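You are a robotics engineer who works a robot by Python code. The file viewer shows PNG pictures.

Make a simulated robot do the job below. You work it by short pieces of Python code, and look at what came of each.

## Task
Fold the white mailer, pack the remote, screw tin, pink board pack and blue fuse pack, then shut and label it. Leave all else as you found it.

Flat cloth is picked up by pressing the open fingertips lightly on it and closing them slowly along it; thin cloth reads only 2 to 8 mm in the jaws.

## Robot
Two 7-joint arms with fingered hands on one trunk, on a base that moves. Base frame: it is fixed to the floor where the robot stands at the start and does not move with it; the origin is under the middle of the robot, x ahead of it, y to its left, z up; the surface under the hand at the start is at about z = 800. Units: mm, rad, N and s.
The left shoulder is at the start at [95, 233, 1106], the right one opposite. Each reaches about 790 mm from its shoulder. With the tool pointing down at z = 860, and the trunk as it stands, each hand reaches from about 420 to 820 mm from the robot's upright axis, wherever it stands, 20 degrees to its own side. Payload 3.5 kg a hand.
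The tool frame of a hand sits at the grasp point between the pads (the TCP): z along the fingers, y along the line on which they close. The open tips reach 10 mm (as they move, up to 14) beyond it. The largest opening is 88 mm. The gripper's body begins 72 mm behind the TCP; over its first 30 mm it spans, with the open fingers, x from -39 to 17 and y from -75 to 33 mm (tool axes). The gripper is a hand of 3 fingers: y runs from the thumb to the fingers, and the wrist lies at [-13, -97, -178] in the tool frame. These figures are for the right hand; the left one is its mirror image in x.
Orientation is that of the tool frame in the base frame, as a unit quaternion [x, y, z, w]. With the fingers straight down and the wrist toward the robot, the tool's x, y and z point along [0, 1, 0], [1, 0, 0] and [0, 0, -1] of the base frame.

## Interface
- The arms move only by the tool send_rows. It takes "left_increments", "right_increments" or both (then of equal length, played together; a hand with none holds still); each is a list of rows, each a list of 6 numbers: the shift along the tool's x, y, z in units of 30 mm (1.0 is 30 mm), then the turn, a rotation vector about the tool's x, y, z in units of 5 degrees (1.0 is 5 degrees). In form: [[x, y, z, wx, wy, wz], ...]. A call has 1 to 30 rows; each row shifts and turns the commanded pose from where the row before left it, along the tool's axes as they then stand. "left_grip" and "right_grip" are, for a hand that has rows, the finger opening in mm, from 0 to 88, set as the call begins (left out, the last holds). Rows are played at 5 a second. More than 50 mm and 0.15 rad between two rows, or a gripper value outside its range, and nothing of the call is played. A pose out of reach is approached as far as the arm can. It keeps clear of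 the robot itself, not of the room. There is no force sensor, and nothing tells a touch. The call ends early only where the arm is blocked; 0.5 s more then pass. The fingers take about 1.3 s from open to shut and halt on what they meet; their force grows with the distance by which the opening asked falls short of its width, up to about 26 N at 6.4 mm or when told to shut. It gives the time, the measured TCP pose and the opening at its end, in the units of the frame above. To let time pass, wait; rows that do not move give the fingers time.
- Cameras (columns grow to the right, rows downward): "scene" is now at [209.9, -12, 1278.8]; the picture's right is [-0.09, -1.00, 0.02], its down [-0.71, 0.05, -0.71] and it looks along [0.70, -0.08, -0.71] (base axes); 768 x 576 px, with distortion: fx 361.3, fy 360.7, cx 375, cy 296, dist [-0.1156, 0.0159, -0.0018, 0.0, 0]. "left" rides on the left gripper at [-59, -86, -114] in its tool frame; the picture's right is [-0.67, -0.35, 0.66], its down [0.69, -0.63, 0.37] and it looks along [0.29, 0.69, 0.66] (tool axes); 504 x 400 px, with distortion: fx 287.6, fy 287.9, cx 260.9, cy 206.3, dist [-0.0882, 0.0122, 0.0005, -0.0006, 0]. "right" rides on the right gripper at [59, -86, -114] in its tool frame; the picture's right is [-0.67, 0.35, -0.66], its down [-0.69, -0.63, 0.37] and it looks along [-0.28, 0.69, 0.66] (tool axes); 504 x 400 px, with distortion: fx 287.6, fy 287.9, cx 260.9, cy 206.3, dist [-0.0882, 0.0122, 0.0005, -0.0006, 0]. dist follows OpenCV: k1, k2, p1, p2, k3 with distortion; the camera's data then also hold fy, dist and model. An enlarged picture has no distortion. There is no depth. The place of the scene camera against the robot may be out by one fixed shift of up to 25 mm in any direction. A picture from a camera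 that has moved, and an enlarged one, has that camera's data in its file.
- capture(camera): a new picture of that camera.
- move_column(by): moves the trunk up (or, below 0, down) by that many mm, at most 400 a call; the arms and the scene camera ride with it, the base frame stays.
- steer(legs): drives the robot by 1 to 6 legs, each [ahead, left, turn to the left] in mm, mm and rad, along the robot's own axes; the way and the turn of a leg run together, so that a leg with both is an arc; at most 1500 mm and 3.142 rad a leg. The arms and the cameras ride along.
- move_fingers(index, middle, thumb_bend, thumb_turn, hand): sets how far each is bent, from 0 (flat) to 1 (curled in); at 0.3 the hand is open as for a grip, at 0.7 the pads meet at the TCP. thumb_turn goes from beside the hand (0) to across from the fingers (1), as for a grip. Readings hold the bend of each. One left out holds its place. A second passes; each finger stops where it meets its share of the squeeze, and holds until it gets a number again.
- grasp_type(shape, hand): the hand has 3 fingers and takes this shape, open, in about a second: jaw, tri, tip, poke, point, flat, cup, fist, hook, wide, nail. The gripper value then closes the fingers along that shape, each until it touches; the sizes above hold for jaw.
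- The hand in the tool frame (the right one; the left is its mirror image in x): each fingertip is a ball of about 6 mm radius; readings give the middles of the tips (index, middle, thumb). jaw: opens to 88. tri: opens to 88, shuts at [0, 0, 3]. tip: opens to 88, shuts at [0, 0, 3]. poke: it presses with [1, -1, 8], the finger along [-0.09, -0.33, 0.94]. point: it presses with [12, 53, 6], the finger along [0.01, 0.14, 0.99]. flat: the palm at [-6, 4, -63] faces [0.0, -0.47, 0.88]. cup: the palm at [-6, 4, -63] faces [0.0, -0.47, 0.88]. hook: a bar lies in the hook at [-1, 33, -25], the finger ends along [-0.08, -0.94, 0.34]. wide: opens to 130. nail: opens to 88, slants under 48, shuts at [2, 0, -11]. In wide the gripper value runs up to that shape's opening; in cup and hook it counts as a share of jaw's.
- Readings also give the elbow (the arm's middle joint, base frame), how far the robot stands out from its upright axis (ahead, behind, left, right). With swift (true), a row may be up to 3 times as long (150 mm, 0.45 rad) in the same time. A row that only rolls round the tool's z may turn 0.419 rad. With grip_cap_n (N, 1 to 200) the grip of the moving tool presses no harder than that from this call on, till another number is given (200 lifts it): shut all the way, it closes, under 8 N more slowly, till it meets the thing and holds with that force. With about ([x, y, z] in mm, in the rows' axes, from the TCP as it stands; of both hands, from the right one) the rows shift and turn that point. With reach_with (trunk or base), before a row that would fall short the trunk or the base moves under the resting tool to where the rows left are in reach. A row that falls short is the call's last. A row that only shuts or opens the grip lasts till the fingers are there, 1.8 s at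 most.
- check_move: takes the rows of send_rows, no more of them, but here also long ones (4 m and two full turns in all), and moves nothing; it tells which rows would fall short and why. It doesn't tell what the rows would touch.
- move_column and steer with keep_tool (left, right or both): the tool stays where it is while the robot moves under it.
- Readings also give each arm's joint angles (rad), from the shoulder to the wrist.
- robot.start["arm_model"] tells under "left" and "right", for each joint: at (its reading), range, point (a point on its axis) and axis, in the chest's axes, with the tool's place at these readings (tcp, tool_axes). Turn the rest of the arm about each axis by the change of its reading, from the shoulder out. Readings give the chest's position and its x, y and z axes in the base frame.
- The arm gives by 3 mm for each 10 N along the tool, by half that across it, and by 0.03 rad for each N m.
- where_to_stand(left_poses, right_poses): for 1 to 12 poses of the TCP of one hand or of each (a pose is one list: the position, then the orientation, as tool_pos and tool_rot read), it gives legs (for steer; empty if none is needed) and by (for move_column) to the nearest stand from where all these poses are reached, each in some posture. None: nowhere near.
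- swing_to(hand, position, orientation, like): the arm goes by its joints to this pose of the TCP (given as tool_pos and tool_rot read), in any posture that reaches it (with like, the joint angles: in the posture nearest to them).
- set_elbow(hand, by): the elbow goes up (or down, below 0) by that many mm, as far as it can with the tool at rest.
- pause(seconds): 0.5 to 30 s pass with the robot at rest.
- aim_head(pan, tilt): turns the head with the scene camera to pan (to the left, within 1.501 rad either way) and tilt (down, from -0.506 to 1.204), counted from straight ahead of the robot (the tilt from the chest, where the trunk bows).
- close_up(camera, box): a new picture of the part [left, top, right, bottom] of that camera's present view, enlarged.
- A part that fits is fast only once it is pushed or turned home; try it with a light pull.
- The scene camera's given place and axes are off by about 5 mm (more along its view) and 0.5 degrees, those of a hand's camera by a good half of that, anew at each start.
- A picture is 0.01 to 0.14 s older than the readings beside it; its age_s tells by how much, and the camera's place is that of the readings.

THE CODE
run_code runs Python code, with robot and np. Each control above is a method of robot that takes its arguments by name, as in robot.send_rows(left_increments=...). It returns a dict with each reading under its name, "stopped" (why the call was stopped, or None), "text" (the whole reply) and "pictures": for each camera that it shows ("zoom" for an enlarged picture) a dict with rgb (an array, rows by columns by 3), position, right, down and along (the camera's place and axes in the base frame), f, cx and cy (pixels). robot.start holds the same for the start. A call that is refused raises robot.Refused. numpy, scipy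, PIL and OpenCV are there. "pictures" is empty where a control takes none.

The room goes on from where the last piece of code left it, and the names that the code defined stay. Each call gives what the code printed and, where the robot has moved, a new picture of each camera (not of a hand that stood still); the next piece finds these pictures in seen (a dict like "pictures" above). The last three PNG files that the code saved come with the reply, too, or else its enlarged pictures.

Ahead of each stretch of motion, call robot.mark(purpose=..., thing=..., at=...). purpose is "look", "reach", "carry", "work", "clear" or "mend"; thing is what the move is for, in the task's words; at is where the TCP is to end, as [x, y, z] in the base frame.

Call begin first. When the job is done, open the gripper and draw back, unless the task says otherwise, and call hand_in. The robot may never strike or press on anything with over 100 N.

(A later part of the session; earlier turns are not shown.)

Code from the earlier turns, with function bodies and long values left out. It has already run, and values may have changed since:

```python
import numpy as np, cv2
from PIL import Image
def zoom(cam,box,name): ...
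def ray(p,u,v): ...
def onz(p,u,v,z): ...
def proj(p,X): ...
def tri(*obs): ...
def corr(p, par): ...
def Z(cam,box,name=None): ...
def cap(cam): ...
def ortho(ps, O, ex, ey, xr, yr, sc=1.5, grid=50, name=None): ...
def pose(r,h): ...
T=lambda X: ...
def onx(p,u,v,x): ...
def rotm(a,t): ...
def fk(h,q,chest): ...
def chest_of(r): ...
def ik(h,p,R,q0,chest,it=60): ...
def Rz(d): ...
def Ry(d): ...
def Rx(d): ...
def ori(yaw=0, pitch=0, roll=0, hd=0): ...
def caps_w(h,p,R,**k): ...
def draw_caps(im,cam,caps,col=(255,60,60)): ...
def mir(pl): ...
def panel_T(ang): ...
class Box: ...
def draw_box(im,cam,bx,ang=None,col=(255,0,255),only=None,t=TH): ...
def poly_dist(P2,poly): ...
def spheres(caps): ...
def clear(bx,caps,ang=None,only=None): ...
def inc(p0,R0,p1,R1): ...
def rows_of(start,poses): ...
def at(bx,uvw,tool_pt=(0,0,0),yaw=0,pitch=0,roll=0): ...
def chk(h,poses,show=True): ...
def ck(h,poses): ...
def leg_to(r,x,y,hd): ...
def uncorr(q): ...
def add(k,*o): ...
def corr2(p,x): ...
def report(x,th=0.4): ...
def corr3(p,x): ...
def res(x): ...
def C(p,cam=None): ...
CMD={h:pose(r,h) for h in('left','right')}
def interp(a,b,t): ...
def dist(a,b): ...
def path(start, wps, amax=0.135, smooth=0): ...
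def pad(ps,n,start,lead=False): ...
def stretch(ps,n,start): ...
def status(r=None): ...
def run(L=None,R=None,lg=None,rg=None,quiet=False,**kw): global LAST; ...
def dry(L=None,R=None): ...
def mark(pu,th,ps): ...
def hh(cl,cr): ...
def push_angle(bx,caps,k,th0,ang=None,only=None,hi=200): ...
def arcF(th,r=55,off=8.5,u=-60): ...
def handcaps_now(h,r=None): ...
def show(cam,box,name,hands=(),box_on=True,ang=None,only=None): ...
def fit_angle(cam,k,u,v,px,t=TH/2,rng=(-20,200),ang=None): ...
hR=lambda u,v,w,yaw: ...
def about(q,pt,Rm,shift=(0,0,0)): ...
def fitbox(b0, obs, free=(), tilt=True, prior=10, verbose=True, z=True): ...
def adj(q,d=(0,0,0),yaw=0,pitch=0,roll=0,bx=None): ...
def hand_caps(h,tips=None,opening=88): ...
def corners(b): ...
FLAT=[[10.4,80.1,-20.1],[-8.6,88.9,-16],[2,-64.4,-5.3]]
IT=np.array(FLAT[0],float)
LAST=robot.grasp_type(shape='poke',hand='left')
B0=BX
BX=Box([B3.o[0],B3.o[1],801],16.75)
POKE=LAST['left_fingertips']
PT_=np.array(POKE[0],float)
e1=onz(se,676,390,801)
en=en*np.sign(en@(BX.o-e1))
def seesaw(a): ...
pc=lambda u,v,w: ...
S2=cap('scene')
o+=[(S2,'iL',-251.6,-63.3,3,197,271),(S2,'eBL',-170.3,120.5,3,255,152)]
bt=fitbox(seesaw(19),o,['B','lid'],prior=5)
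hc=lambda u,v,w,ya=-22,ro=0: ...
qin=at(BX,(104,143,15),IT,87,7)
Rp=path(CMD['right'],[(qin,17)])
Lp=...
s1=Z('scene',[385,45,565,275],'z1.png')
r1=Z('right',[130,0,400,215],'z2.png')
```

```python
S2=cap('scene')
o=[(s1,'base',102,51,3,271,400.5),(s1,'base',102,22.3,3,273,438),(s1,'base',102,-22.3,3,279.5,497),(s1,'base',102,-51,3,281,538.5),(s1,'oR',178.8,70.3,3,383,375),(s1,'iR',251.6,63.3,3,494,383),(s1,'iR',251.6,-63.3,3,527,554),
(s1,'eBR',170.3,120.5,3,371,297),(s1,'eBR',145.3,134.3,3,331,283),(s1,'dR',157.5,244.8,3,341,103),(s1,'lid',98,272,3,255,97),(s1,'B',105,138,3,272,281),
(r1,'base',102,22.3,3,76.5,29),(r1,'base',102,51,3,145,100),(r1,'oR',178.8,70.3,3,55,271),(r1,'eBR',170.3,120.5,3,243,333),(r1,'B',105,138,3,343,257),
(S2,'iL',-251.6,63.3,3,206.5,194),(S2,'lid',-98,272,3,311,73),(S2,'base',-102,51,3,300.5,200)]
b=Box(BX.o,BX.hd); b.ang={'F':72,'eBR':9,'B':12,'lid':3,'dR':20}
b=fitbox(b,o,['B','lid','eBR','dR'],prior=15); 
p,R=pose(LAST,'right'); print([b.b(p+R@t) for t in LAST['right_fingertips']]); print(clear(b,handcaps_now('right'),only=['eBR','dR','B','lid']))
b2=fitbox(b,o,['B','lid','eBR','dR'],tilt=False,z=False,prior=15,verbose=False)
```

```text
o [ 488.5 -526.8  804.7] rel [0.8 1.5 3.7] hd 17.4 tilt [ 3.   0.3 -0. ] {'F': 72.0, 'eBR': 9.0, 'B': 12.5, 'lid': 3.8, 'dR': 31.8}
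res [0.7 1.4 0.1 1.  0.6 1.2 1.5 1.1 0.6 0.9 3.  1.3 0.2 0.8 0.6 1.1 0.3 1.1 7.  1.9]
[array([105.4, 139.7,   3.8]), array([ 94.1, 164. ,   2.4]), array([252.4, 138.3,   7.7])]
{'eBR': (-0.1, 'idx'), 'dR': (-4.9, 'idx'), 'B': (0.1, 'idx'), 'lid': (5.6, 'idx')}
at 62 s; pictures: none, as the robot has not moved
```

```python
BX=Box([b.o[0],b.o[1],801],17.3); BX.ang={'F':72,'eBR':9,'B':14,'lid':4,'dR':30}
print(BX.b(CMD['right'][0]+CMD['right'][1]@IT),BX.b(CMD['left'][0]+CMD['left'][1]@PT_))
def arcB(th,r,u,off=8.5): t=np.radians(th); return (u,70+r*np.cos(t)+off*np.sin(t),1.5+r*np.sin(t)-off*np.cos(t))
WB=[(25,70,100,87,4),(38,68,95,89,-4),(52,65,90,93,-10),(66,62,87,97,-12),(80,60,85,101,-10),(95,59,84,103,-7),(108,58,83,103,-4),(120,57,82,103,-1),(131,56,81,103,2),(142,55,80,103,5)]
qs=[at(BX,arcB(th,r,u),IT,ya,pi) for th,r,u,ya,pi in WB]
print(ck('right',qs))
for w_,q in zip(WB,qs):
    cr=caps_w('right',*q,tips=FLAT); a=dict(BX.ang); a['lid']=4
    th,m=push_angle(BX,cr,'B',w_[0]-3,a,['B','lid']); a['B']=th
    a['dR']=0;a['eBR']=0
    d=push_angle(BX,cr,'dR',0,a); e=push_angle(BX,cr,'eBR',0,a)
    cd=clear(BX,cr,a,['dR','eBR'])
    print(w_[0],th,m,'dust',d,'ear',e,cd,'thumb',BX.b(q[0]+q[1]@FLAT[2]),hh(cr,handcaps_now('left'))[0])
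```

```text
[104.5 140.5  15. ] [11.1 -8.6  4. ]
every row is in reach
25 28 (0.1, 'idx') dust (53, (0.1, 'idx')) ear (0, (1.8, 'idx')) {'dR': (-8.0, 'mid'), 'eBR': (1.8, 'idx')} thumb [245.4 137.8  18.7] 148.7
38 42 (0.7, 'idx') dust (38, (0.1, 'idx')) ear (0, (3.2, 'idx')) {'dR': (-7.0, 'idx'), 'eBR': (3.2, 'idx')} thumb [238.2 134.7  11.8] 137.9
52 55 (0.1, 'idx') dust (22, (0.0, 'idx')) ear (0, (4.2, 'idx')) {'dR': (-6.0, 'idx'), 'eBR': (4.2, 'idx')} thumb [229.1 132.4   7.8] 124.7
66 67 (0.1, 'idx') dust (6, (-0.0, 'idx')) ear (0, (4.7, 'idx')) {'dR': (-1.5, 'idx'), 'eBR': (4.7, 'idx')} thumb [223.2 128.2  10.2] 111.9
80 80 (0.5, 'idxtip') dust (0, (2.3, 'idx')) ear (0, (6.9, 'idx')) {'dR': (2.3, 'idx'), 'eBR': (6.9, 'idx')} thumb [220.6 123.7  19.4] 99.6
95 95 (0.5, 'idxtip') dust (0, (5.7, 'idx')) ear (0, (9.8, 'idx')) {'dR': (5.7, 'idx'), 'eBR': (9.8, 'idx')} thumb [220.1 113.4  28.7] 87.3
108 108 (0.5, 'idxtip') dust (0, (8.6, 'idx')) ear (0, (12.2, 'idx')) {'dR': (8.6, 'idx'), 'eBR': (12.2, 'idx')} thumb [220.6 100.5  34.4] 77.0
120 120 (0.5, 'idxtip') dust (0, (11.2, 'idx')) ear (0, (14.6, 'idx')) {'dR': (11.2, 'idx'), 'eBR': (14.6, 'idx')} thumb [220.6  89.5  37.8] 68.4
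131 131 (0.5, 'idxtip') dust (0, (13.8, 'idx')) ear (0, (16.5, 'idx')) {'dR': (13.8, 'idx'), 'eBR': (16.5, 'idx')} thumb [220.3  80.5  39.6] 61.7
142 142 (0.5, 'idxtip') dust (0, (16.2, 'idx')) ear (0, (18.1, 'idx')) {'dR': (16.2, 'idx'), 'eBR': (18.1, 'idx')} thumb [219.6  72.7  39.9] 56.7
at 62 s; pictures: scene
```

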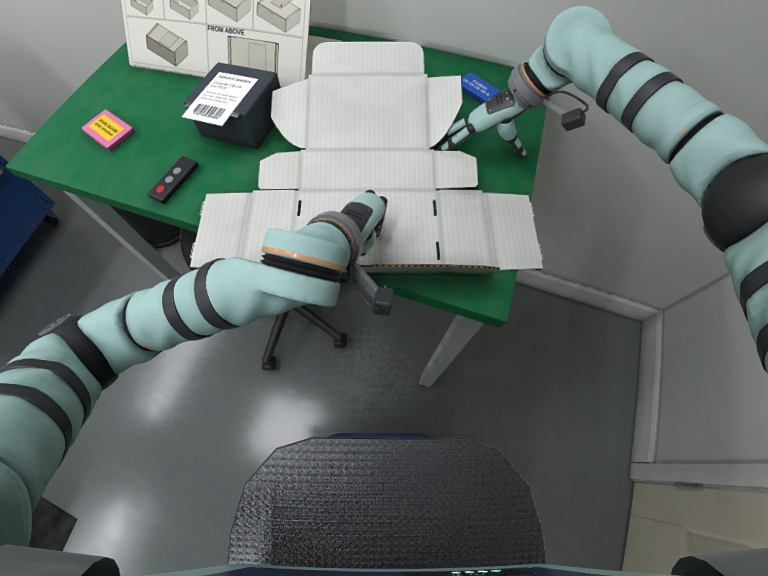

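```python
WB=[(25,70,102,87,5),(38,68,97,89,-1),(52,65,91,93,-6),(66,62,87,97,-8),(80,60,85,101,-8),(95,59,84,103,-7),(108,58,83,103,-4),(120,57,82,103,-1),(131,56,81,103,2),(142,55,80,103,5)]
qs=[at(BX,arcB(th,r,u),IT,ya,pi) for th,r,u,ya,pi in WB]
Rp=path(CMD['right'],[(q,9) for q in qs[:4]],amax=0.09); dry(R=Rp)
mark('work','white mailer: fold the back wall up',Rp[-1])
run(R=Rp)
s1=Z('scene',[330,20,570,275],'z1.png'); Image.fromarray(cap('left')['rgb']).save('z2.png')
```

```text
5 rows; ['every row is in reach']
left uvw [ 11.3 -12.   10.5] err [ 3.  -0.3  4.2] rot(deg) [ 0.3 -0.1  0. ] open 0.0 [0.72, 0.93, 1.0, 1.0] tips [[-2.3, -1.9, 1.5], [7.7, -3.2, -40.0], [-4.2, -3.1, -34.1]]
right uvw [162.  121.7  23.2] err [ 0.3 -1.  -0.4] rot(deg) [-0.   0.2 -0.3] open 134.9 [0.0, 0.0, 0.01, 0.94] tips [[11.1, 82.6, -22.9], [-8.9, 88.5, -17.3], [2.3, -66.2, -5.8]]
t 64.0 stopped None chest [63.8, -681.4, 1095.3]
at 64 s; pictures: scene, right, z1.png, z2.png
```

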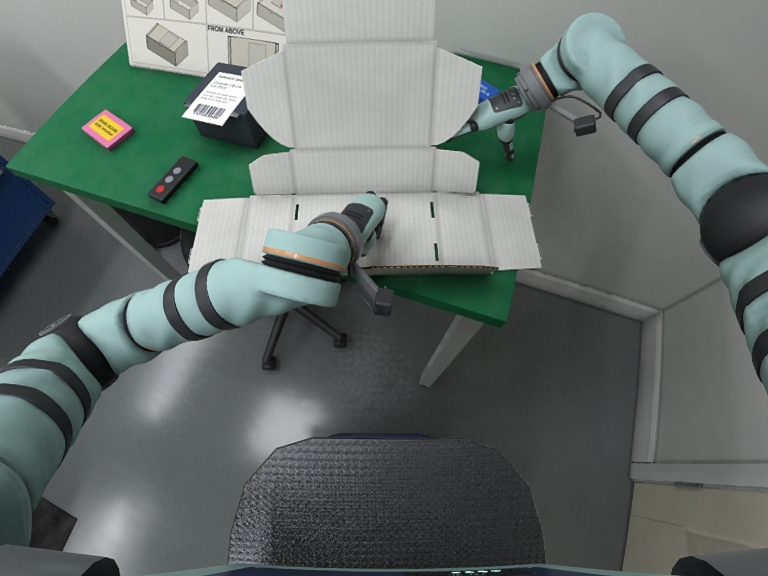

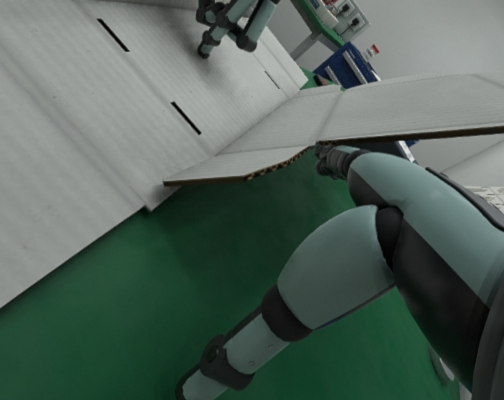

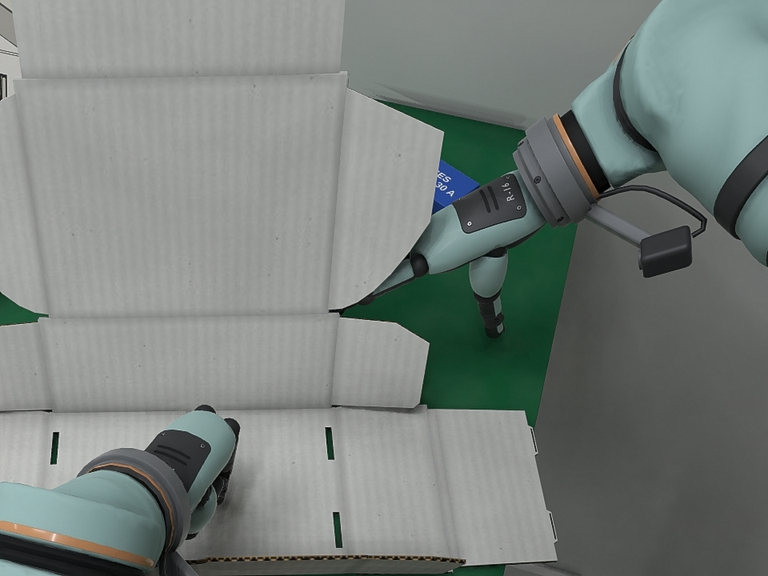

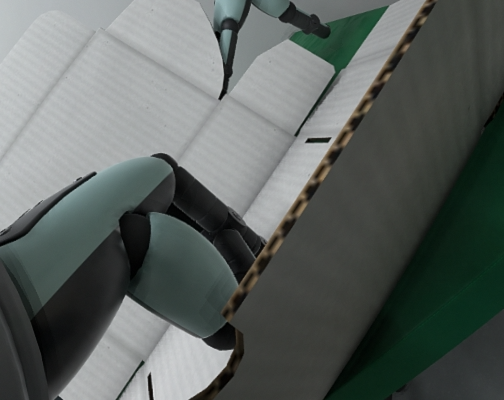

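```python
S2=cap('scene'); R2=cap('right')
o=[(s1,'base',102,51,3,328,428),(s1,'base',102,22.3,3,330.5,460),(s1,'base',102,-22.3,3,336.5,512),(s1,'base',102,-51,3,339,548),(s1,'base',-102,51,3,56,432),(s1,'oR',178.8,70.3,3,426,405.5),(s1,'iR',251.6,63.3,3,525,411),(s1,'iR',251.6,-63.3,3,557,560),
(s1,'eBR',170.3,120.5,3,429,343),(s1,'eBR',145.3,134.3,3,397,322),(s1,'dR',157.5,244.8,3,443,132),(s1,'lid',98,272,3,346,72),(s1,'B',105,138,3,339,314),(s1,'lid',-98,272,3,14,80),(s1,'B',-105,138,3,38,318),
(R2,'base',102,22.3,3,98,19),(R2,'base',102,-22.3,3,128,51),(R2,'base',102,22.3,3,172,102),(R2,'base',102,51,3,199.5,134),(R2,'oR',178.8,70.3,3,151,210)]
o=[x for i,x in enumerate(o) if i!=15]
b=Box(BX.o,BX.hd); b.ang={'F':72,'eBR':9,'B':60,'lid':3,'dR':15}
b=fitbox(b,o,['B','lid','eBR','dR'],prior=15)
p,R=pose(LAST,'right'); print([b.b(p+R@t) for t in LAST['right_fingertips']]); print(clear(b,handcaps_now('right'),only=['eBR','dR','B','lid']))
```

```text
o [ 482.3 -525.1  802.7] rel [-3.4 -5.3  1.7] hd 18.2 tilt [ 2.2  0.  -0. ] {'F': 72.0, 'eBR': 9.8, 'B': 60.7, 'lid': -2.2, 'dR': 16.6}
res [1.9 1.4 0.8 0.4 1.3 2.4 2.5 1.7 0.1 0.9 0.2 3.1 0.4 0.7 1.  2.9 2.  1.9 2.1]
[array([ 90.4, 107.6,  51.9]), array([ 81.8, 126.6,  46.4]), array([233.6, 129.3,  12.9])]
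{'eBR': (2.0, 'idx'), 'dR': (-2.0, 'idx'), 'B': (-1.6, 'idx'), 'lid': (-2.0, 'idx')}
at 64 s; pictures: none, as the robot has not moved
```

```python
BX=Box([b.o[0],b.o[1],801],18.1); BX.ang={'F':72,'eBR':9,'B':61,'lid':0,'dR':16}
BXs=Box(BX.w(-1,-3,0),BX.hd)
qs=[at(BXs,arcB(th,r,u),IT,ya,pi) for th,r,u,ya,pi in [(80,58,84,101,-8),(95,57,82,103,-7),(108,56,80,103,-4),(118,55,78,103,-1)]]
Rp=path(CMD['right'],[(q,9) for q in qs],amax=0.09)
Lp=[(CMD['left'][0]-[0,0,1.5],CMD['left'][1])]
dry(Lp,Rp)
print(clear(BXs,caps_w('left',*Lp[0],tips=POKE),{'F':72,'B':118,'lid':5},only=['B','lid','tuck','dL','F']))
mark('work','white mailer: fold the back wall past upright',Rp[-1])
run(Lp,Rp)
Image.fromarray(cap('left')['rgb']).save('z2.png')
```

```text
6 rows; ['every row is in reach']
{'B': (17.0, 'mid'), 'lid': (7.6, 'mid'), 'tuck': (39.9, 'wrist'), 'dL': (56.2, 'wrist'), 'F': (8.4, 'wrist')}
left uvw [14.2 -6.7 10.8] err [ 2.5 -0.1  6. ] rot(deg) [ 0.5 -0.2 -0. ] open 0.0 [0.71, 0.93, 1.0, 1.0] tips [[-2.3, -1.9, 1.5], [7.7, -3.2, -40.0], [-4.2, -3.1, -34.1]]
right uvw [156.   74.9  32.7] err [ 3.7 -1.9  0.1] rot(deg) [-0.1 -0.2 -0.7] open 132.9 [0.0, 0.0, 0.01, 0.94] tips [[5.5, 81.8, -21.8], [-8.6, 88.5, -17.0], [2.3, -66.2, -5.8]]
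t 65.9 stopped None chest [62.7, -681.8, 1094.7]
at 66 s; pictures: scene, right, z2.png
```

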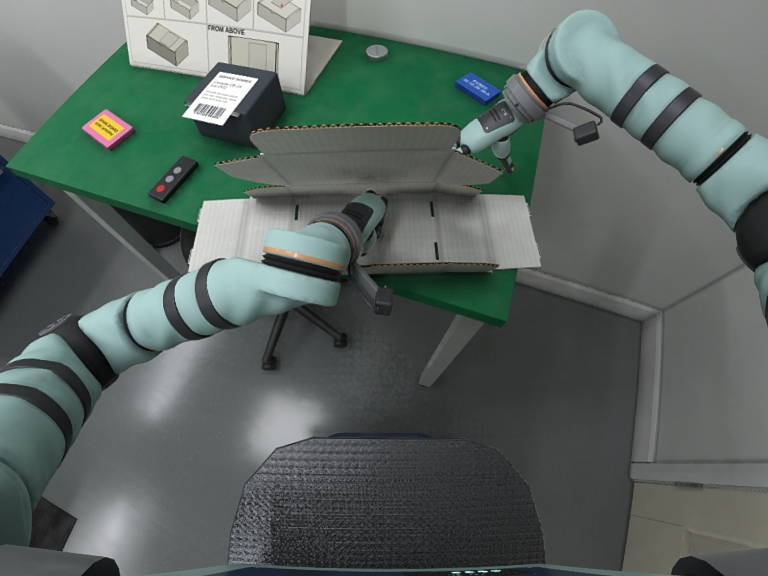

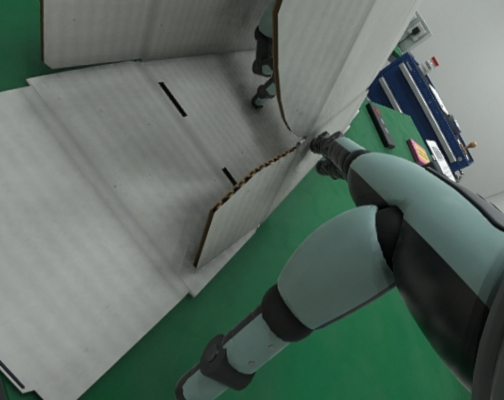

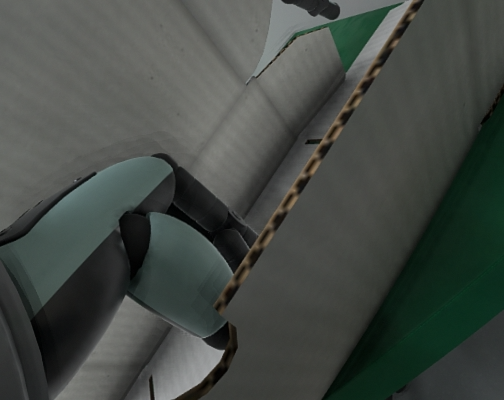

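```python
s1=Z('scene',[330,100,560,285],'z1.png'); r1=Z('right',[130,0,400,310],'z2.png'); r2=show('right',[215,10,315,130],'z3.png',['left'],False)
```

```text
at 67 s; pictures: z1.png, z2.png, z3.png
```

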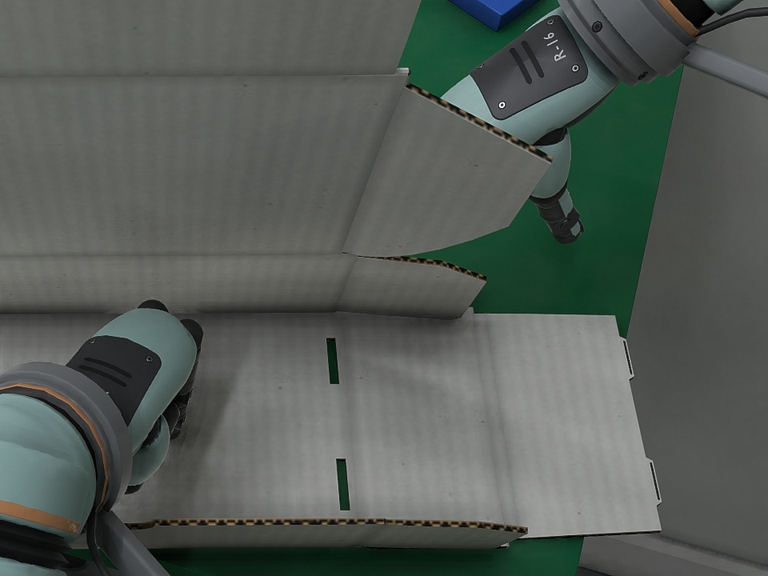

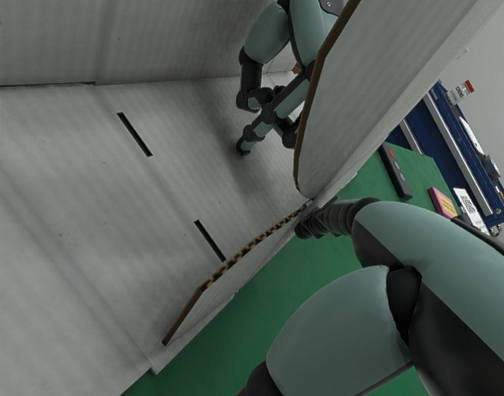

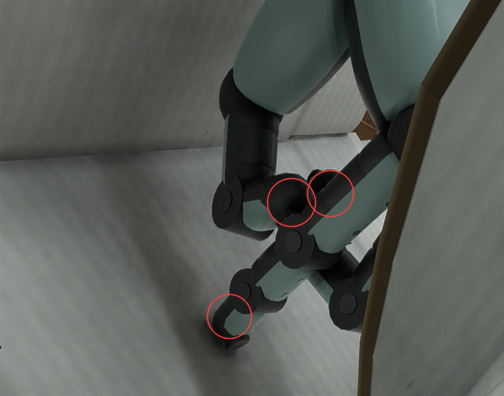

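```python
o=[(s1,'base',102,51,3,331,338),(s1,'base',102,22.3,3,335,384),(s1,'base',102,-22.3,3,341,459),(s1,'base',102,-51,3,345,510),(s1,'oR',178.8,70.3,3,471,308),(s1,'iR',251.6,63.3,3,614,316),(s1,'iR',251.6,-63.3,3,661,529),
(s1,'eBR',170.3,120.5,3,485,281),(s1,'dR',157.5,244.8,3,550,163),(s1,'lid',98,272,3,407,72),(s1,'lid',98,138,3,343,253),
(r1,'base',102,-51,3,119,113),(r1,'base',102,-22.3,3,150,155.5),(r1,'base',102,22.3,3,196.5,221),(r1,'oR',178.8,70.3,3,157,373),(r1,'eBR',170.3,77,1.5,164,343),(s1,'F',105,-138,1.5,384,521)]
b=Box(BX.o,BX.hd); b.ang={'F':72,'eBR':9,'B':110,'lid':3,'dR':15}
b=fitbox(b,o,['B','lid','eBR','dR','F'],prior=15)
p,R=pose(LAST,'right'); print([b.b(p+R@t) for t in LAST['right_fingertips']]); print(clear(b,handcaps_now('right'),only=['eBR','dR','B','lid']))
p,R=pose(LAST,'left'); print([b.b(p+R@t) for t in LAST['left_fingertips']])
def onu(cam,px,py,u,bx):
    o,d=ray(cam,px,py); o=bx.b(o); d=d@bx.R; return o+d*(u-o[0])/d[0]
for nm,(px,py),u in (('midPIP',(347,302),14),('idxPIP',(292,242),22),('idxMCP',(400,125),18),('tip',(228,325),16)):
    X=onu(r2,px,py,u,b); print(nm,X,(b.w(X)-p)@R)
```

```text
o [ 481.6 -525.7  801. ] rel [ 0.3 -0.9 -0. ] hd 17.4 tilt [ 0.4  0.1 -0. ] {'F': 71.9, 'eBR': 5.2, 'B': 106.3, 'lid': -0.4, 'dR': 16.8}
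res [1.1 1.2 1.  0.9 1.8 1.2 1.8 0.3 0.9 0.5 0.6 2.7 2.2 2.2 2.1 2.3 0.4]
[array([76.6, 54.5, 55.5]), array([66.8, 66.7, 50.6]), array([219.8,  90.7,  37.1])]
{'eBR': (10.7, 'idx'), 'dR': (4.0, 'idx'), 'B': (-6.5, 'idxtip'), 'lid': (-2.0, 'idx')}
[array([15.5, -7.7,  8.9]), array([  1. , -16.2,  48.1]), array([ 12.7, -19.1,  42.6])]
midPIP [14.  10.9 40.7] [  6.2  23.3 -24. ]
idxPIP [22.  -9.4 40.6] [ -9.    8.3 -28.5]
idxMCP [ 18.  -12.7  78. ] [ -6.7  15.1 -65.6]
tip [16.  -6.   7.1] [-2.1 -0.9  3.7]
at 67 s; pictures: none, as the robot has not moved
```

```python
BX=Box([b.o[0],b.o[1],801],17.6); BX.ang={'F':72,'eBR':7,'B':106,'lid':0,'dR':17}
qs=[at(BX,arcB(th,r,u),IT,ya,pi) for th,r,u,ya,pi in [(130,55,77,103,3),(141,54,76,103,7)]]
Rp=path(CMD['right'],[(q,7) for q in qs],amax=0.09); dry(R=Rp)
print(BX.b(Rp[-1][0]+Rp[-1][1]@FLAT[2]),BX.b(Rp[-1][0]+Rp[-1][1]@FLAT[1]))
mark('work','white mailer: fold the back wall past upright',Rp[-1])
run(R=Rp)
s1=Z('scene',[330,100,560,285],'z1.png'); r1=Z('right',[130,0,400,310],'z2.png'); Image.fromarray(cap('left')['rgb']).save('z3.png')
```

```text
3 rows; ['every row is in reach']
[215.6  74.2  45. ] [63.7 50.  36.9]
left uvw [15.1 -7.6  8.2] err [ 3.7 -2.1  3.4] rot(deg) [ 0.7 -0.1  0. ] open 0.0 [0.67, 0.93, 1.0, 1.0] tips [[-2.0, 4.2, 4.0], [7.7, -3.2, -40.0], [-4.2, -3.1, -34.1]]
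right uvw [153.7  58.8  37.5] err [ 0.2 -3.1  5.6] rot(deg) [-0.5  1.7 -0.8] open 136.7 [0.0, 0.0, 0.01, 0.94] tips [[9.8, 83.6, -24.4], [-8.6, 88.5, -17.0], [2.3, -66.2, -5.8]]
t 68.1 stopped None chest [61.9, -681.6, 1094.2]
at 68 s; pictures: scene, right, z1.png, z2.png, z3.png
```

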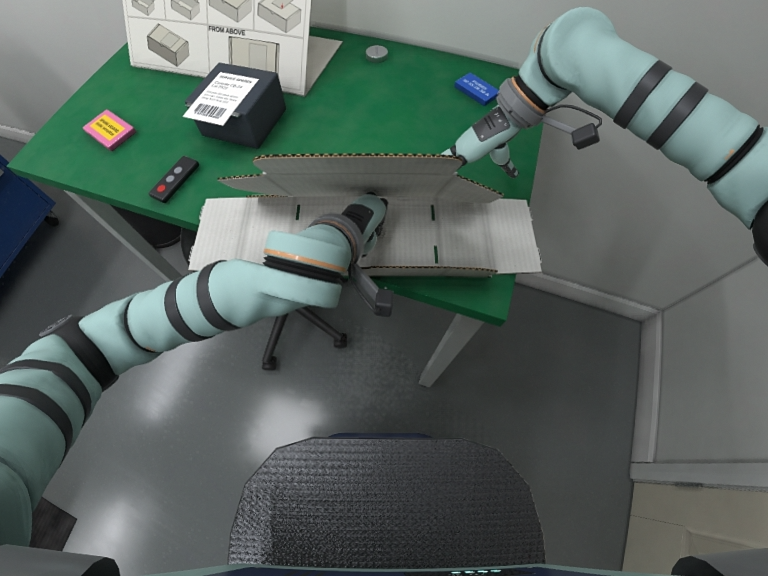

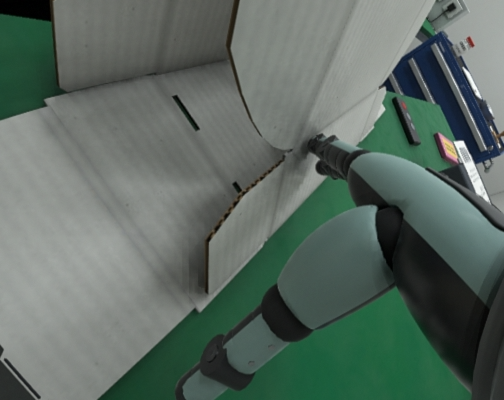

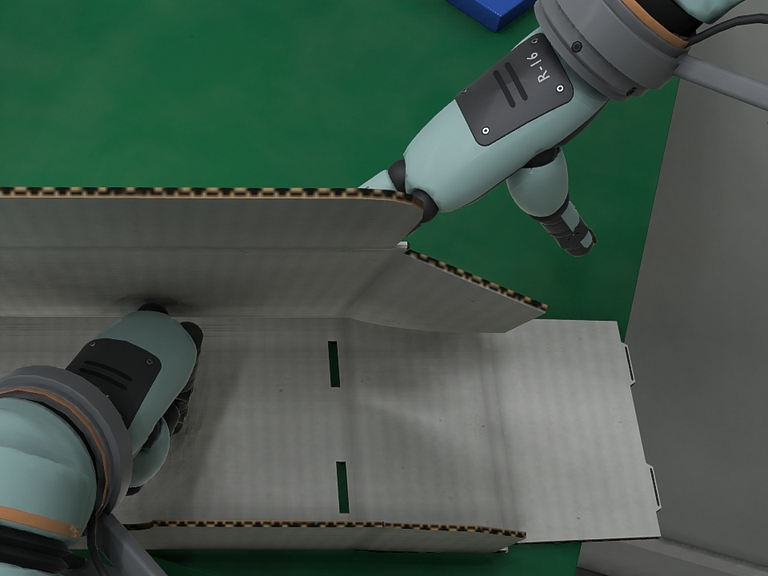

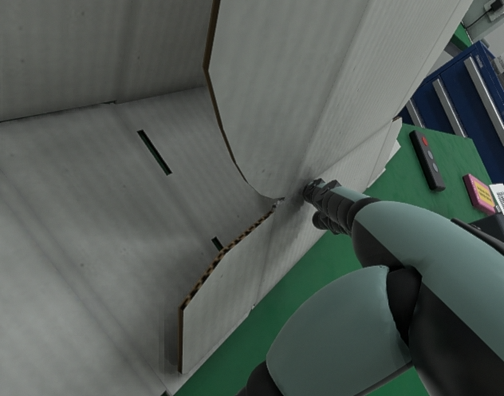

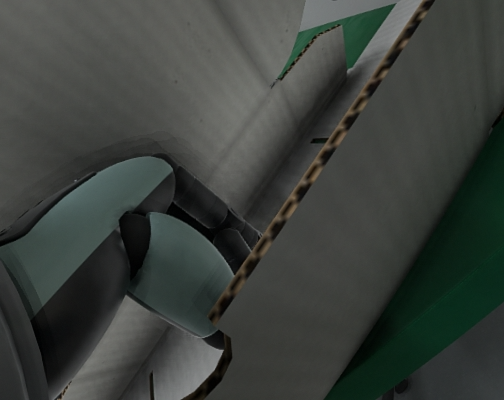

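```python
o=[(s1,'base',102,51,3,333,341),(s1,'base',102,22.3,3,336,387),(s1,'base',102,-22.3,3,341,461.5),(s1,'base',102,-51,3,344,513),(s1,'iR',251.6,63.3,3,616,322),(s1,'iR',251.6,-63.3,3,660,537),
(s1,'dR',157.5,244.8,1.5,545,309),(s1,'lid',98,272,3,405,246),
(r1,'base',102,-51,3,139,131),(r1,'base',102,-22.3,3,170,174),(r1,'base',102,22.3,3,214,238),(r1,'eBR',170.3,77,1.5,180,372),(r1,'eBR',170.3,120.5,1.5,181,309),(r1,'B',105,138,1.5,277,202),(r1,'dR',157.5,200,1.5,206,68),(s1,'F',105,-138,1.5,384,524)]
b=Box(BX.o,BX.hd); b.ang={'F':72,'eBR':5,'B':120,'lid':0,'dR':17}
b=fitbox(b,o,['B','lid','eBR','dR','F'],prior=15)
p,R=pose(LAST,'right'); print([b.b(p+R@t) for t in LAST['right_fingertips']]); print(clear(b,handcaps_now('right'),only=['eBR','dR','B','lid']))
print(clear(b,handcaps_now('left'),only=['F','B','lid','tuck']))
```

```text
o [ 480.6 -526.2  801. ] rel [ 0.2 -1.1 -0. ] hd 16.5 tilt [ 0.7 -0.1  0. ] {'F': 72.5, 'eBR': 0.2, 'B': 126.2, 'lid': -6.1, 'dR': 16.1}
res [1.1 1.1 0.6 0.6 0.6 1.6 1.4 0.6 2.  2.6 2.2 1.2 0.8 3.8 1.4 1.6]
[array([71.5, 34.3, 53.7]), array([63.1, 51.1, 45.7]), array([216.6,  76.2,  48. ])]
{'eBR': (20.6, 'idx'), 'dR': (13.8, 'idx'), 'B': (-6.0, 'idxtip'), 'lid': (-1.9, 'idxtip')}
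{'F': (10.2, 'wrist'), 'B': (12.6, 'mid'), 'lid': (-0.2, 'mid'), 'tuck': (38.3, 'wrist')}
at 68 s; pictures: none, as the robot has not moved
```

```python
BX=Box([b.o[0],b.o[1],801],16.7); BX.ang={'F':72,'eBR':2,'B':126,'lid':-6,'dR':16}
def poke_caps(h,q):
    c=caps_w(h,*q,tips=POKE if h=='left' else [[-t[0],t[1],t[2]] for t in POKE]); sg=1 if h=='left' else -1
    k=q[0]+q[1]@[9*sg,23,-24]; m=q[0]+q[1]@[14*sg,29,-61]
    return c+[('midpip',m,k,8)]
A143={'F':72,'B':143,'lid':3,'dR':16,'dL':0}
out=[]
for u in (-45,-25,-5):
  for v in (-30,-40):
    for ya in (-50,-70,-90):
      for pi in (-20,-32,-42):
        for ro in (-10,5):
            q=at(BX,(u,v,9),PT_,ya,pi,ro); c=clear(BX,poke_caps('left',q),A143,['B','lid','tuck','dL','F','eFL'])
            out.append((min(c[k][0] for k in ('B','lid','tuck','dL')),min(c['F'][0],c['eFL'][0]),u,v,ya,pi,ro))
out=[x for x in out if x[1]>-4]; out.sort(reverse=True)
for x in out[:22]: print(x)
```

```text
(-12.6, 10.2, -45, -40, -90, -32, -10)
(-12.6, -3.0, -25, -40, -90, -32, -10)
(-13.0, 18.4, -45, -40, -90, -20, 5)
(-13.0, 14.4, -25, -40, -90, -20, 5)
(-13.0, 13.3, -45, -30, -90, -42, -10)
(-13.0, 13.3, -45, -40, -90, -42, -10)
(-13.0, 12.8, -5, -40, -90, -20, 5)
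(-13.0, 7.1, -45, -30, -70, -42, -10)
(-13.0, 4.0, -45, -40, -70, -42, -10)
(-13.4, 6.8, -45, -30, -90, -42, 5)
(-13.8, 16.0, -5, -40, -70, -20, -10)
(-13.8, 16.0, -25, -40, -70, -20, -10)
(-13.8, 16.0, -45, -40, -70, -20, -10)
(-14.0, 10.0, -45, -40, -90, -42, 5)
(-15.8, 1.1, -25, -30, -70, -42, -10)
(-16.0, 26.3, -45, -30, -90, -20, -10)
(-16.0, 25.5, -45, -30, -70, -20, -10)
(-16.0, 24.6, -25, -30, -70, -20, -10)
(-16.0, 22.9, -45, -40, -90, -20, -10)
(-16.0, 22.3, -5, -30, -70, -20, -10)
(-16.0, 16.2, -45, -30, -90, -20, 5)
(-16.0, 10.7, -45, -30, -90, -32, -10)
at 68 s; pictures: none, as the robot has not moved
```

```python
print(BX.b(CMD['left'][0]+CMD['left'][1]@PT_))
A126={'F':72,'B':126,'lid':0,'dR':16}
hq=lambda u,v,w,ya=-23,pi=-17,ro=0: at(BX,(u,v,w),PT_,ya,pi,ro)
Lout=path(CMD['left'],[(hq(12,-8,9),5),(hq(6,-16,16,-23,-18),10),(hq(-90,-18,18,-28,-19),32),(hq(-185,-15,20,-55,-19),32)],smooth=1)
dry(Lout)
for q in Lout:
    c=poke_caps('left',q); a=clear(BX,c,A126,['B','lid','tuck','dL','eBL']); f=clear(BX,c,A126,['F','eFL'])
    print(BX.b(q[0]+q[1]@PT_),min(a.items(),key=lambda x:x[1]),min(f.items(),key=lambda x:x[1]))
print(clear(BX,c,A143,['B','lid','tuck','dL','eBL']))
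```

```text
[14.  -1.1  2.5]
10 rows; ['every row is in reach']
[13.  -4.5  5.7] ('lid', (-1.5, 'mid')) ('F', (10.1, 'wrist'))
[11.1 -8.7  9.6] ('lid', (-0.3, 'mid')) ('F', (12.9, 'wrist'))
[  2.5 -13.3  13.6] ('lid', (1.3, 'mid')) ('F', (15.3, 'thenar'))
[-18.3 -16.1  16.1] ('lid', (2.4, 'mid')) ('F', (13.1, 'thenar'))
[-47.3 -17.1  17.1] ('lid', (2.7, 'mid')) ('F', (12.5, 'thenar'))
[-77.4 -17.5  17.7] ('lid', (2.4, 'mid')) ('F', (12.9, 'thenar'))
[-105.7  -17.3   18.3] ('dL', (1.3, 'mid')) ('eFL', (15.1, 'thenar'))
[-132.3  -16.6   18.9] ('dL', (-0.6, 'mid')) ('eFL', (19.5, 'thenar'))
[-158.6  -15.8   19.4] ('dL', (8.1, 'idx')) ('eFL', (28.0, 'thumb'))
[-185.  -15.   20.] ('dL', (21.9, 'idx')) ('eFL', (47.2, 'thumb'))
{'B': (70.1, 'idx'), 'lid': (71.6, 'idx'), 'tuck': (113.1, 'palm'), 'dL': (22.3, 'idx'), 'eBL': (30.8, 'midpip')}
at 68 s; pictures: scene
```

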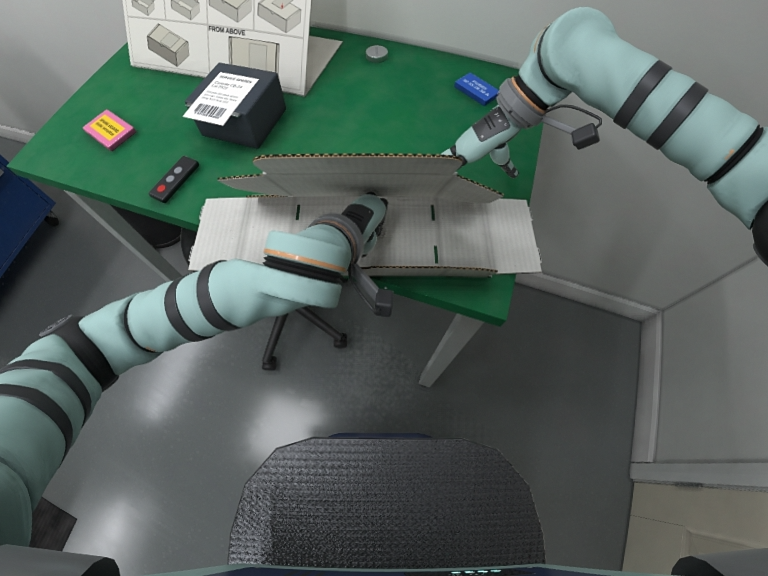

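```python
Lp=path(CMD['left'],[(hq(12,-7,10),5),(hq(6,-19,17,-23,-18),9)])
mark('clear','white mailer: holding finger out of the lid\'s way',Lp[-1])
run(Lp)
show('scene',[180,100,560,290],'z1.png',ang={'F':72,'B':128,'lid':-4,'dR':16});
```

```text
left uvw [  5.4 -22.6  18.1] err [ 2.2 -0.4 -1.2] rot(deg) [0.2 0.3 0.1] open 0.0 [0.71, 0.93, 1.0, 1.0] tips [[-1.0, 1.2, 3.0], [8.1, -1.8, -38.9], [-4.2, -3.1, -34.1]]
right uvw [150.8  63.4  34.6] err [-1.5 -2.1  2.7] rot(deg) [-0.5  1.2 -0.4] open 131.9 [0.0, 0.0, 0.01, 0.94] tips [[7.7, 79.8, -19.6], [-8.6, 88.5, -17.0], [2.3, -66.2, -5.8]]
t 69.5 stopped None chest [63.7, -682.4, 1095.0]
at 70 s; pictures: scene, right, left, z1.png
```

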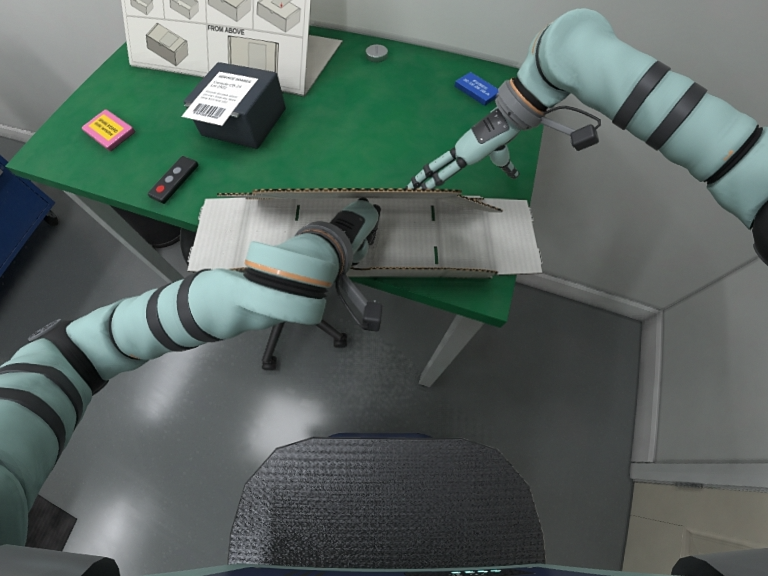

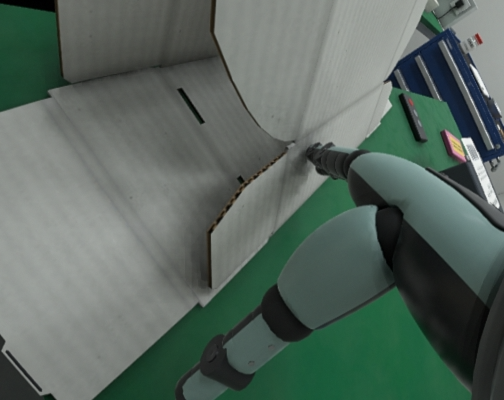

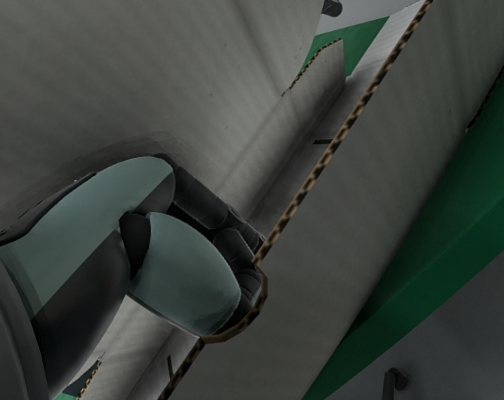

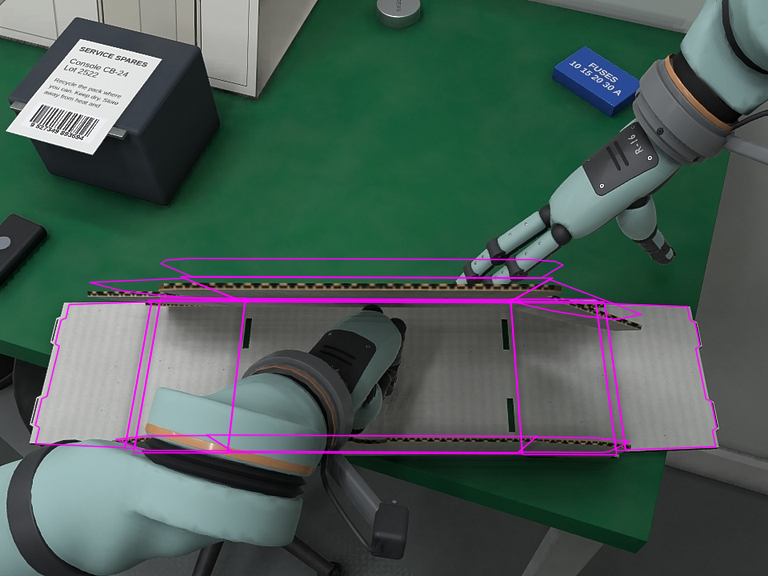

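```python
Lout=path(CMD['left'],[(hq(-15,-23,16,-24,-18),20),(hq(-100,-23,16,-28,-19),32),(hq(-178,-20,18,-52,-19),32)],smooth=1)
qs=[at(BX,arcB(153,53,75),IT,103,9)]
Rp=[CMD['right']]*(len(Lout)-1)+path(CMD['right'],[(q,4) for q in qs],amax=0.09); dry(Lout,Rp)
print([min(clear(BX,poke_caps('left',q),{'F':72,'B':131,'lid':-4},['F','eFL']).values()) for q in Lout])
print(BX.b(Rp[-1][0]+Rp[-1][1]@FLAT[2]),BX.b(Rp[-1][0]+Rp[-1][1]@FLAT[1]))
mark('work','white mailer: crease the back wall fully',Rp[-1])
run(Lout,Rp)
s1=Z('scene',[330,100,560,285],'z1.png'); r1=Z('right',[130,0,400,310],'z2.png')
```

```text
9 rows; ['every row is in reach']
[(7.8, 'thenar'), (6.8, 'thenar'), (6.9, 'thenar'), (8.4, 'thenar'), (12.1, 'thenar'), (20.0, 'thumb'), (37.1, 'thumb')]
[214.4  67.4  41.1] [62.9 43.3 27.7]
left uvw [-179.5  -20.6   21.8] err [2.5 0.7 1.6] rot(deg) [ 0.2  0.1 -0.2] open 0.0 [0.71, 0.93, 1.0, 1.0] tips [[-1.0, 1.2, 3.0], [7.2, -2.6, -39.3], [-4.2, -3.1, -34.1]]
right uvw [152.2  54.4  26.1] err [-0.6 -0.9  0.3] rot(deg) [-0.3 -0.   0.2] open 133.7 [0.0, 0.01, 0.01, 0.94] tips [[9.5, 82.1, -20.0], [-8.6, 88.5, -17.0], [2.3, -66.2, -5.8]]
t 72.7 stopped None chest [63.2, -679.5, 1095.0]
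at 73 s; pictures: scene, right, left, z1.png, z2.png
```

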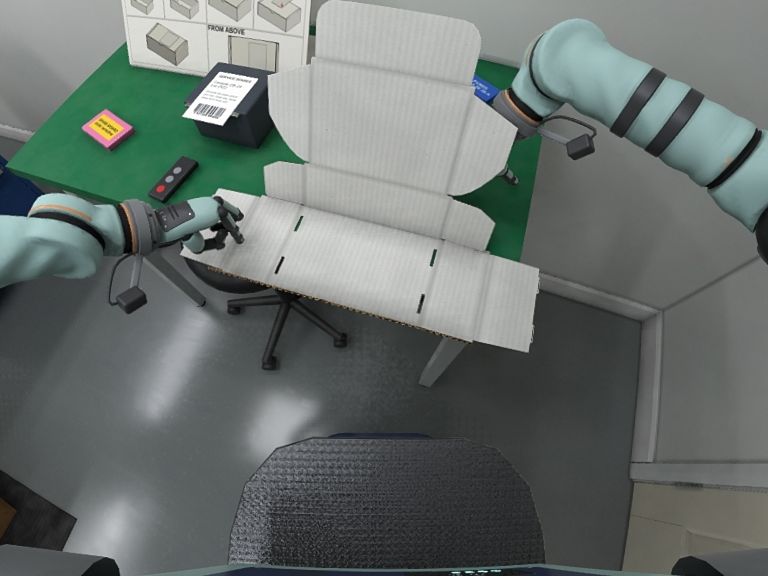

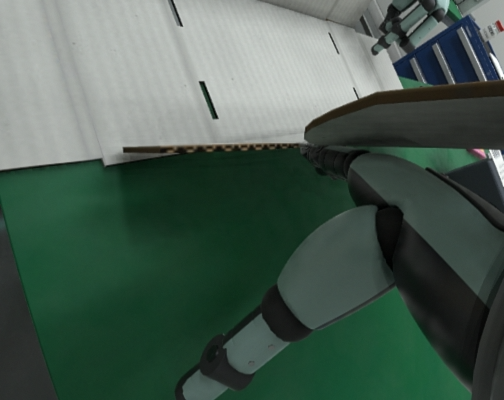

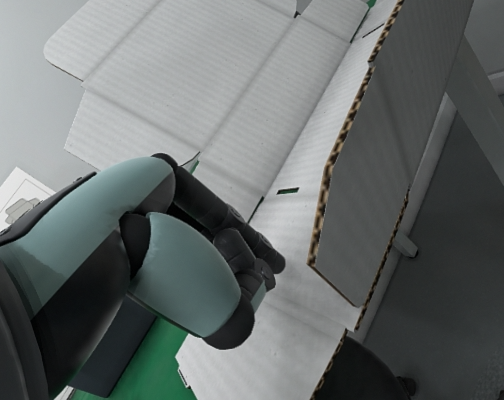

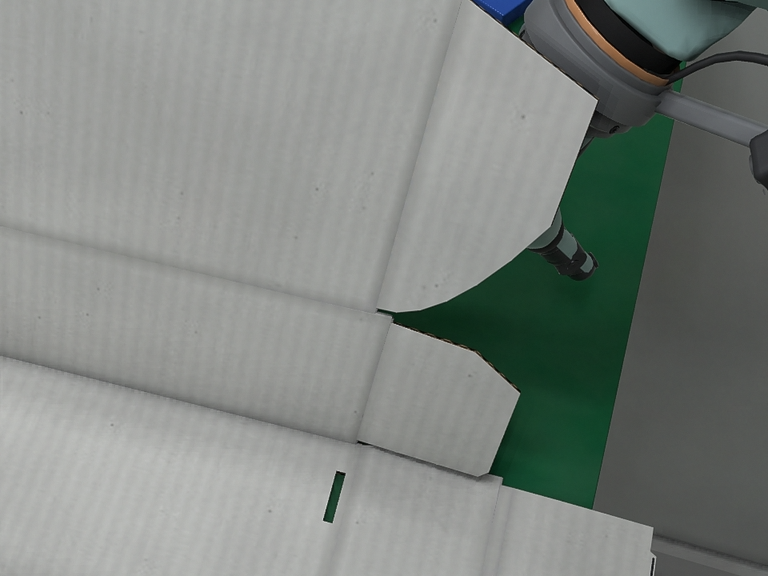

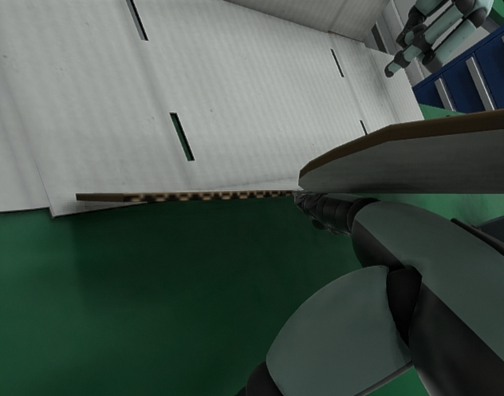

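```python
s2=Z('scene',[175,140,375,330],'z2.png'); s3=Z('scene',[375,170,555,360],'z3.png'); s4=Z('scene',[255,0,535,210],'z1.png')
```

```text
at 73 s; pictures: z2.png, z3.png, z1.png
```

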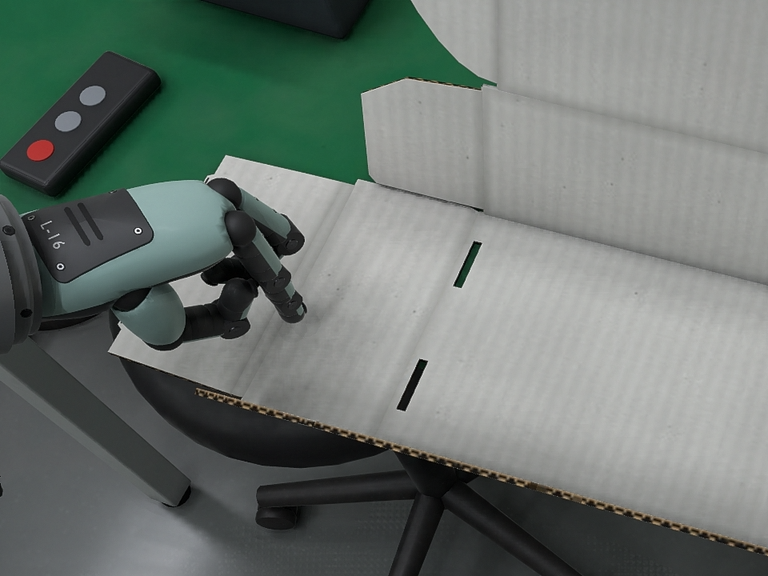

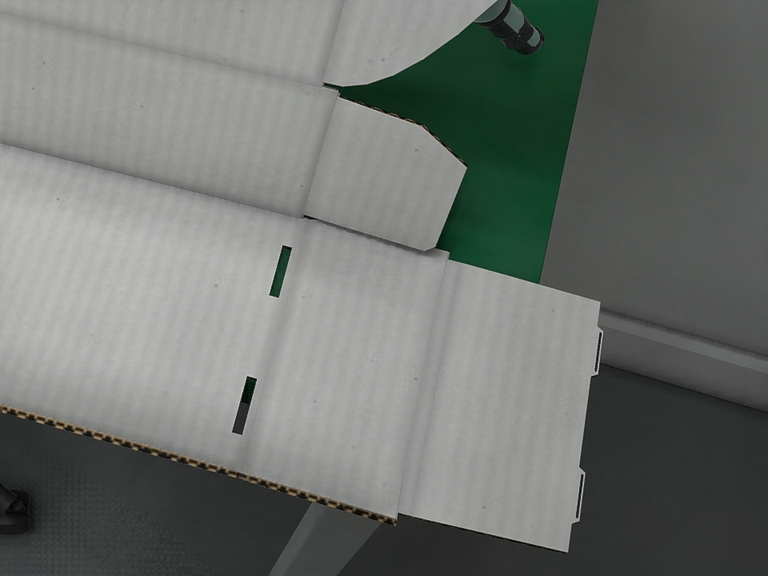

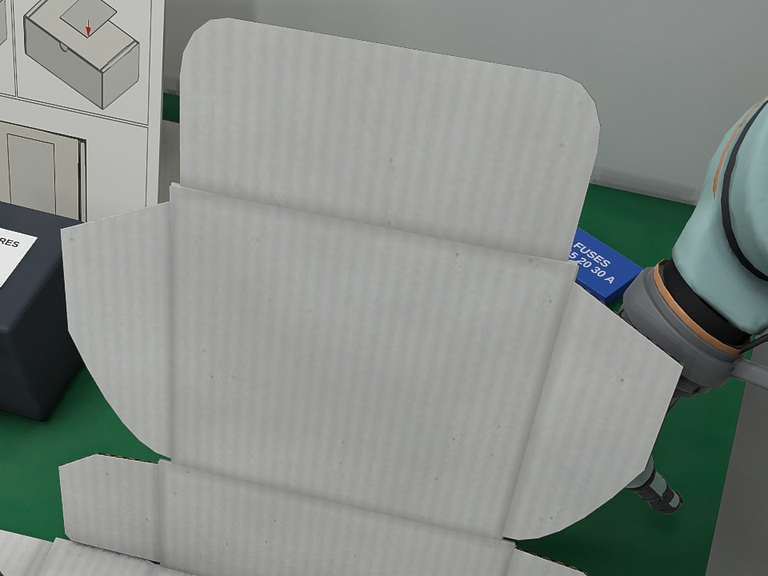

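```python
o=[(s3,'base',102,51,3,287.5,246.5),(s3,'base',102,22.3,3,274.5,296),(s3,'base',102,-22.3,3,251.5,377.5),(s3,'base',102,-51,3,237.5,433),(s3,'iR',251.6,63.3,3,600,302),(s3,'iR',251.6,-63.3,3,568,551),(s3,'oR',178.8,70.3,3,448.5,251.5),
(s2,'base',-102,51,3,477.5,242),(s2,'base',-102,22.3,3,458.5,287),(s2,'base',-102,-22.3,3,423,360),(s2,'base',-102,-51,3,401.5,409.5),(s2,'iL',-251.6,63.3,3,227,156),(s2,'iL',-251.6,-63.3,3,108,351),(s2,'eBL',-170.3,120.5,3,362,94),(s2,'B',-105,138,3,483,86),
(s3,'eBR',170.3,120.5,3,465,168),(s3,'B',105,138,3,338,91),(s4,'lid',-98,272,3,171,183),(s4,'lid',98,272,3,577,262),(s4,'dR',157.5,244.8,3,681,367),(s4,'dL',-157.5,244.8,3,62,229),(s3,'F',105,-138,1.5,241,474),(s4,'tuck',-74,336,3,225,19),(s4,'tuck',74,336,3,555,73),
(r1,'base',102,22.3,3,173,113),(r1,'base',102,51,3,190,160),(r1,'eBR',170.3,77,1.5,77,197)]
b=Box(BX.w(-15,-50,0),4); b.ang={'F':72,'eBR':2,'B':68,'lid':0,'dR':16}
b=fitbox(b,o,['B','lid','eBR','dR','F','dL','eBL','tuck'],prior=15)
print('rel to first frame',B0.b(b.o))
print('inside table edge:',{uv:round(float((b.w(*uv,0)-e1)@en)) for uv in ((0,0),(-108,0),(108,0),(0,-70),(0,70))})
p,R=pose(LAST,'right'); print([b.b(p+R@t) for t in LAST['right_fingertips']]); print(clear(b,handcaps_now('right'),only=['eBR','dR','B','lid']))
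p,R=pose(LAST,'left'); print([b.b(p+R@t) for t in LAST['left_fingertips']]); print(np.degrees(np.arctan2(en[1],en[0])))
```

```text
o [ 431.  -528.8  803. ] rel [2.7 2.4 2. ] hd 0.5 tilt [ 0.1  0.  -0. ] {'F': 70.8, 'eBR': 4.4, 'B': 64.9, 'lid': -1.0, 'dR': 17.5, 'dL': -0.8, 'eBL': 0.2, 'tuck': 0.1}
res [1.1 1.  0.7 0.7 1.1 0.9 0.8 0.8 1.1 0.5 0.4 0.7 1.7 1.  0.3 1.8 0.6 2.6 2.5 0.5 0.6 1.7 0.8 7.5 3.4 2.2 2.8]
rel to first frame [-42.2 -95.    2. ]
inside table edge: {(0, 0): 15, (-108, 0): 9, (108, 0): 21, (0, -70): -55, (0, 70): 85}
[array([60. , 94.9, 30.9]), array([ 46.1, 107.8,  26.9]), array([186. , 174.2,  39.9])]
{'eBR': (19.2, 'idx'), 'dR': (1.3, 'palm'), 'B': (-1.7, 'idx'), 'lid': (-2.0, 'idx')}
[array([-166.7,  -19.3,   17.3]), array([-183.5,  -28.5,   56.1]), array([-173.5,  -34.2,   51. ])]
-2.7826157755493233
at 73 s; pictures: none, as the robot has not moved
```

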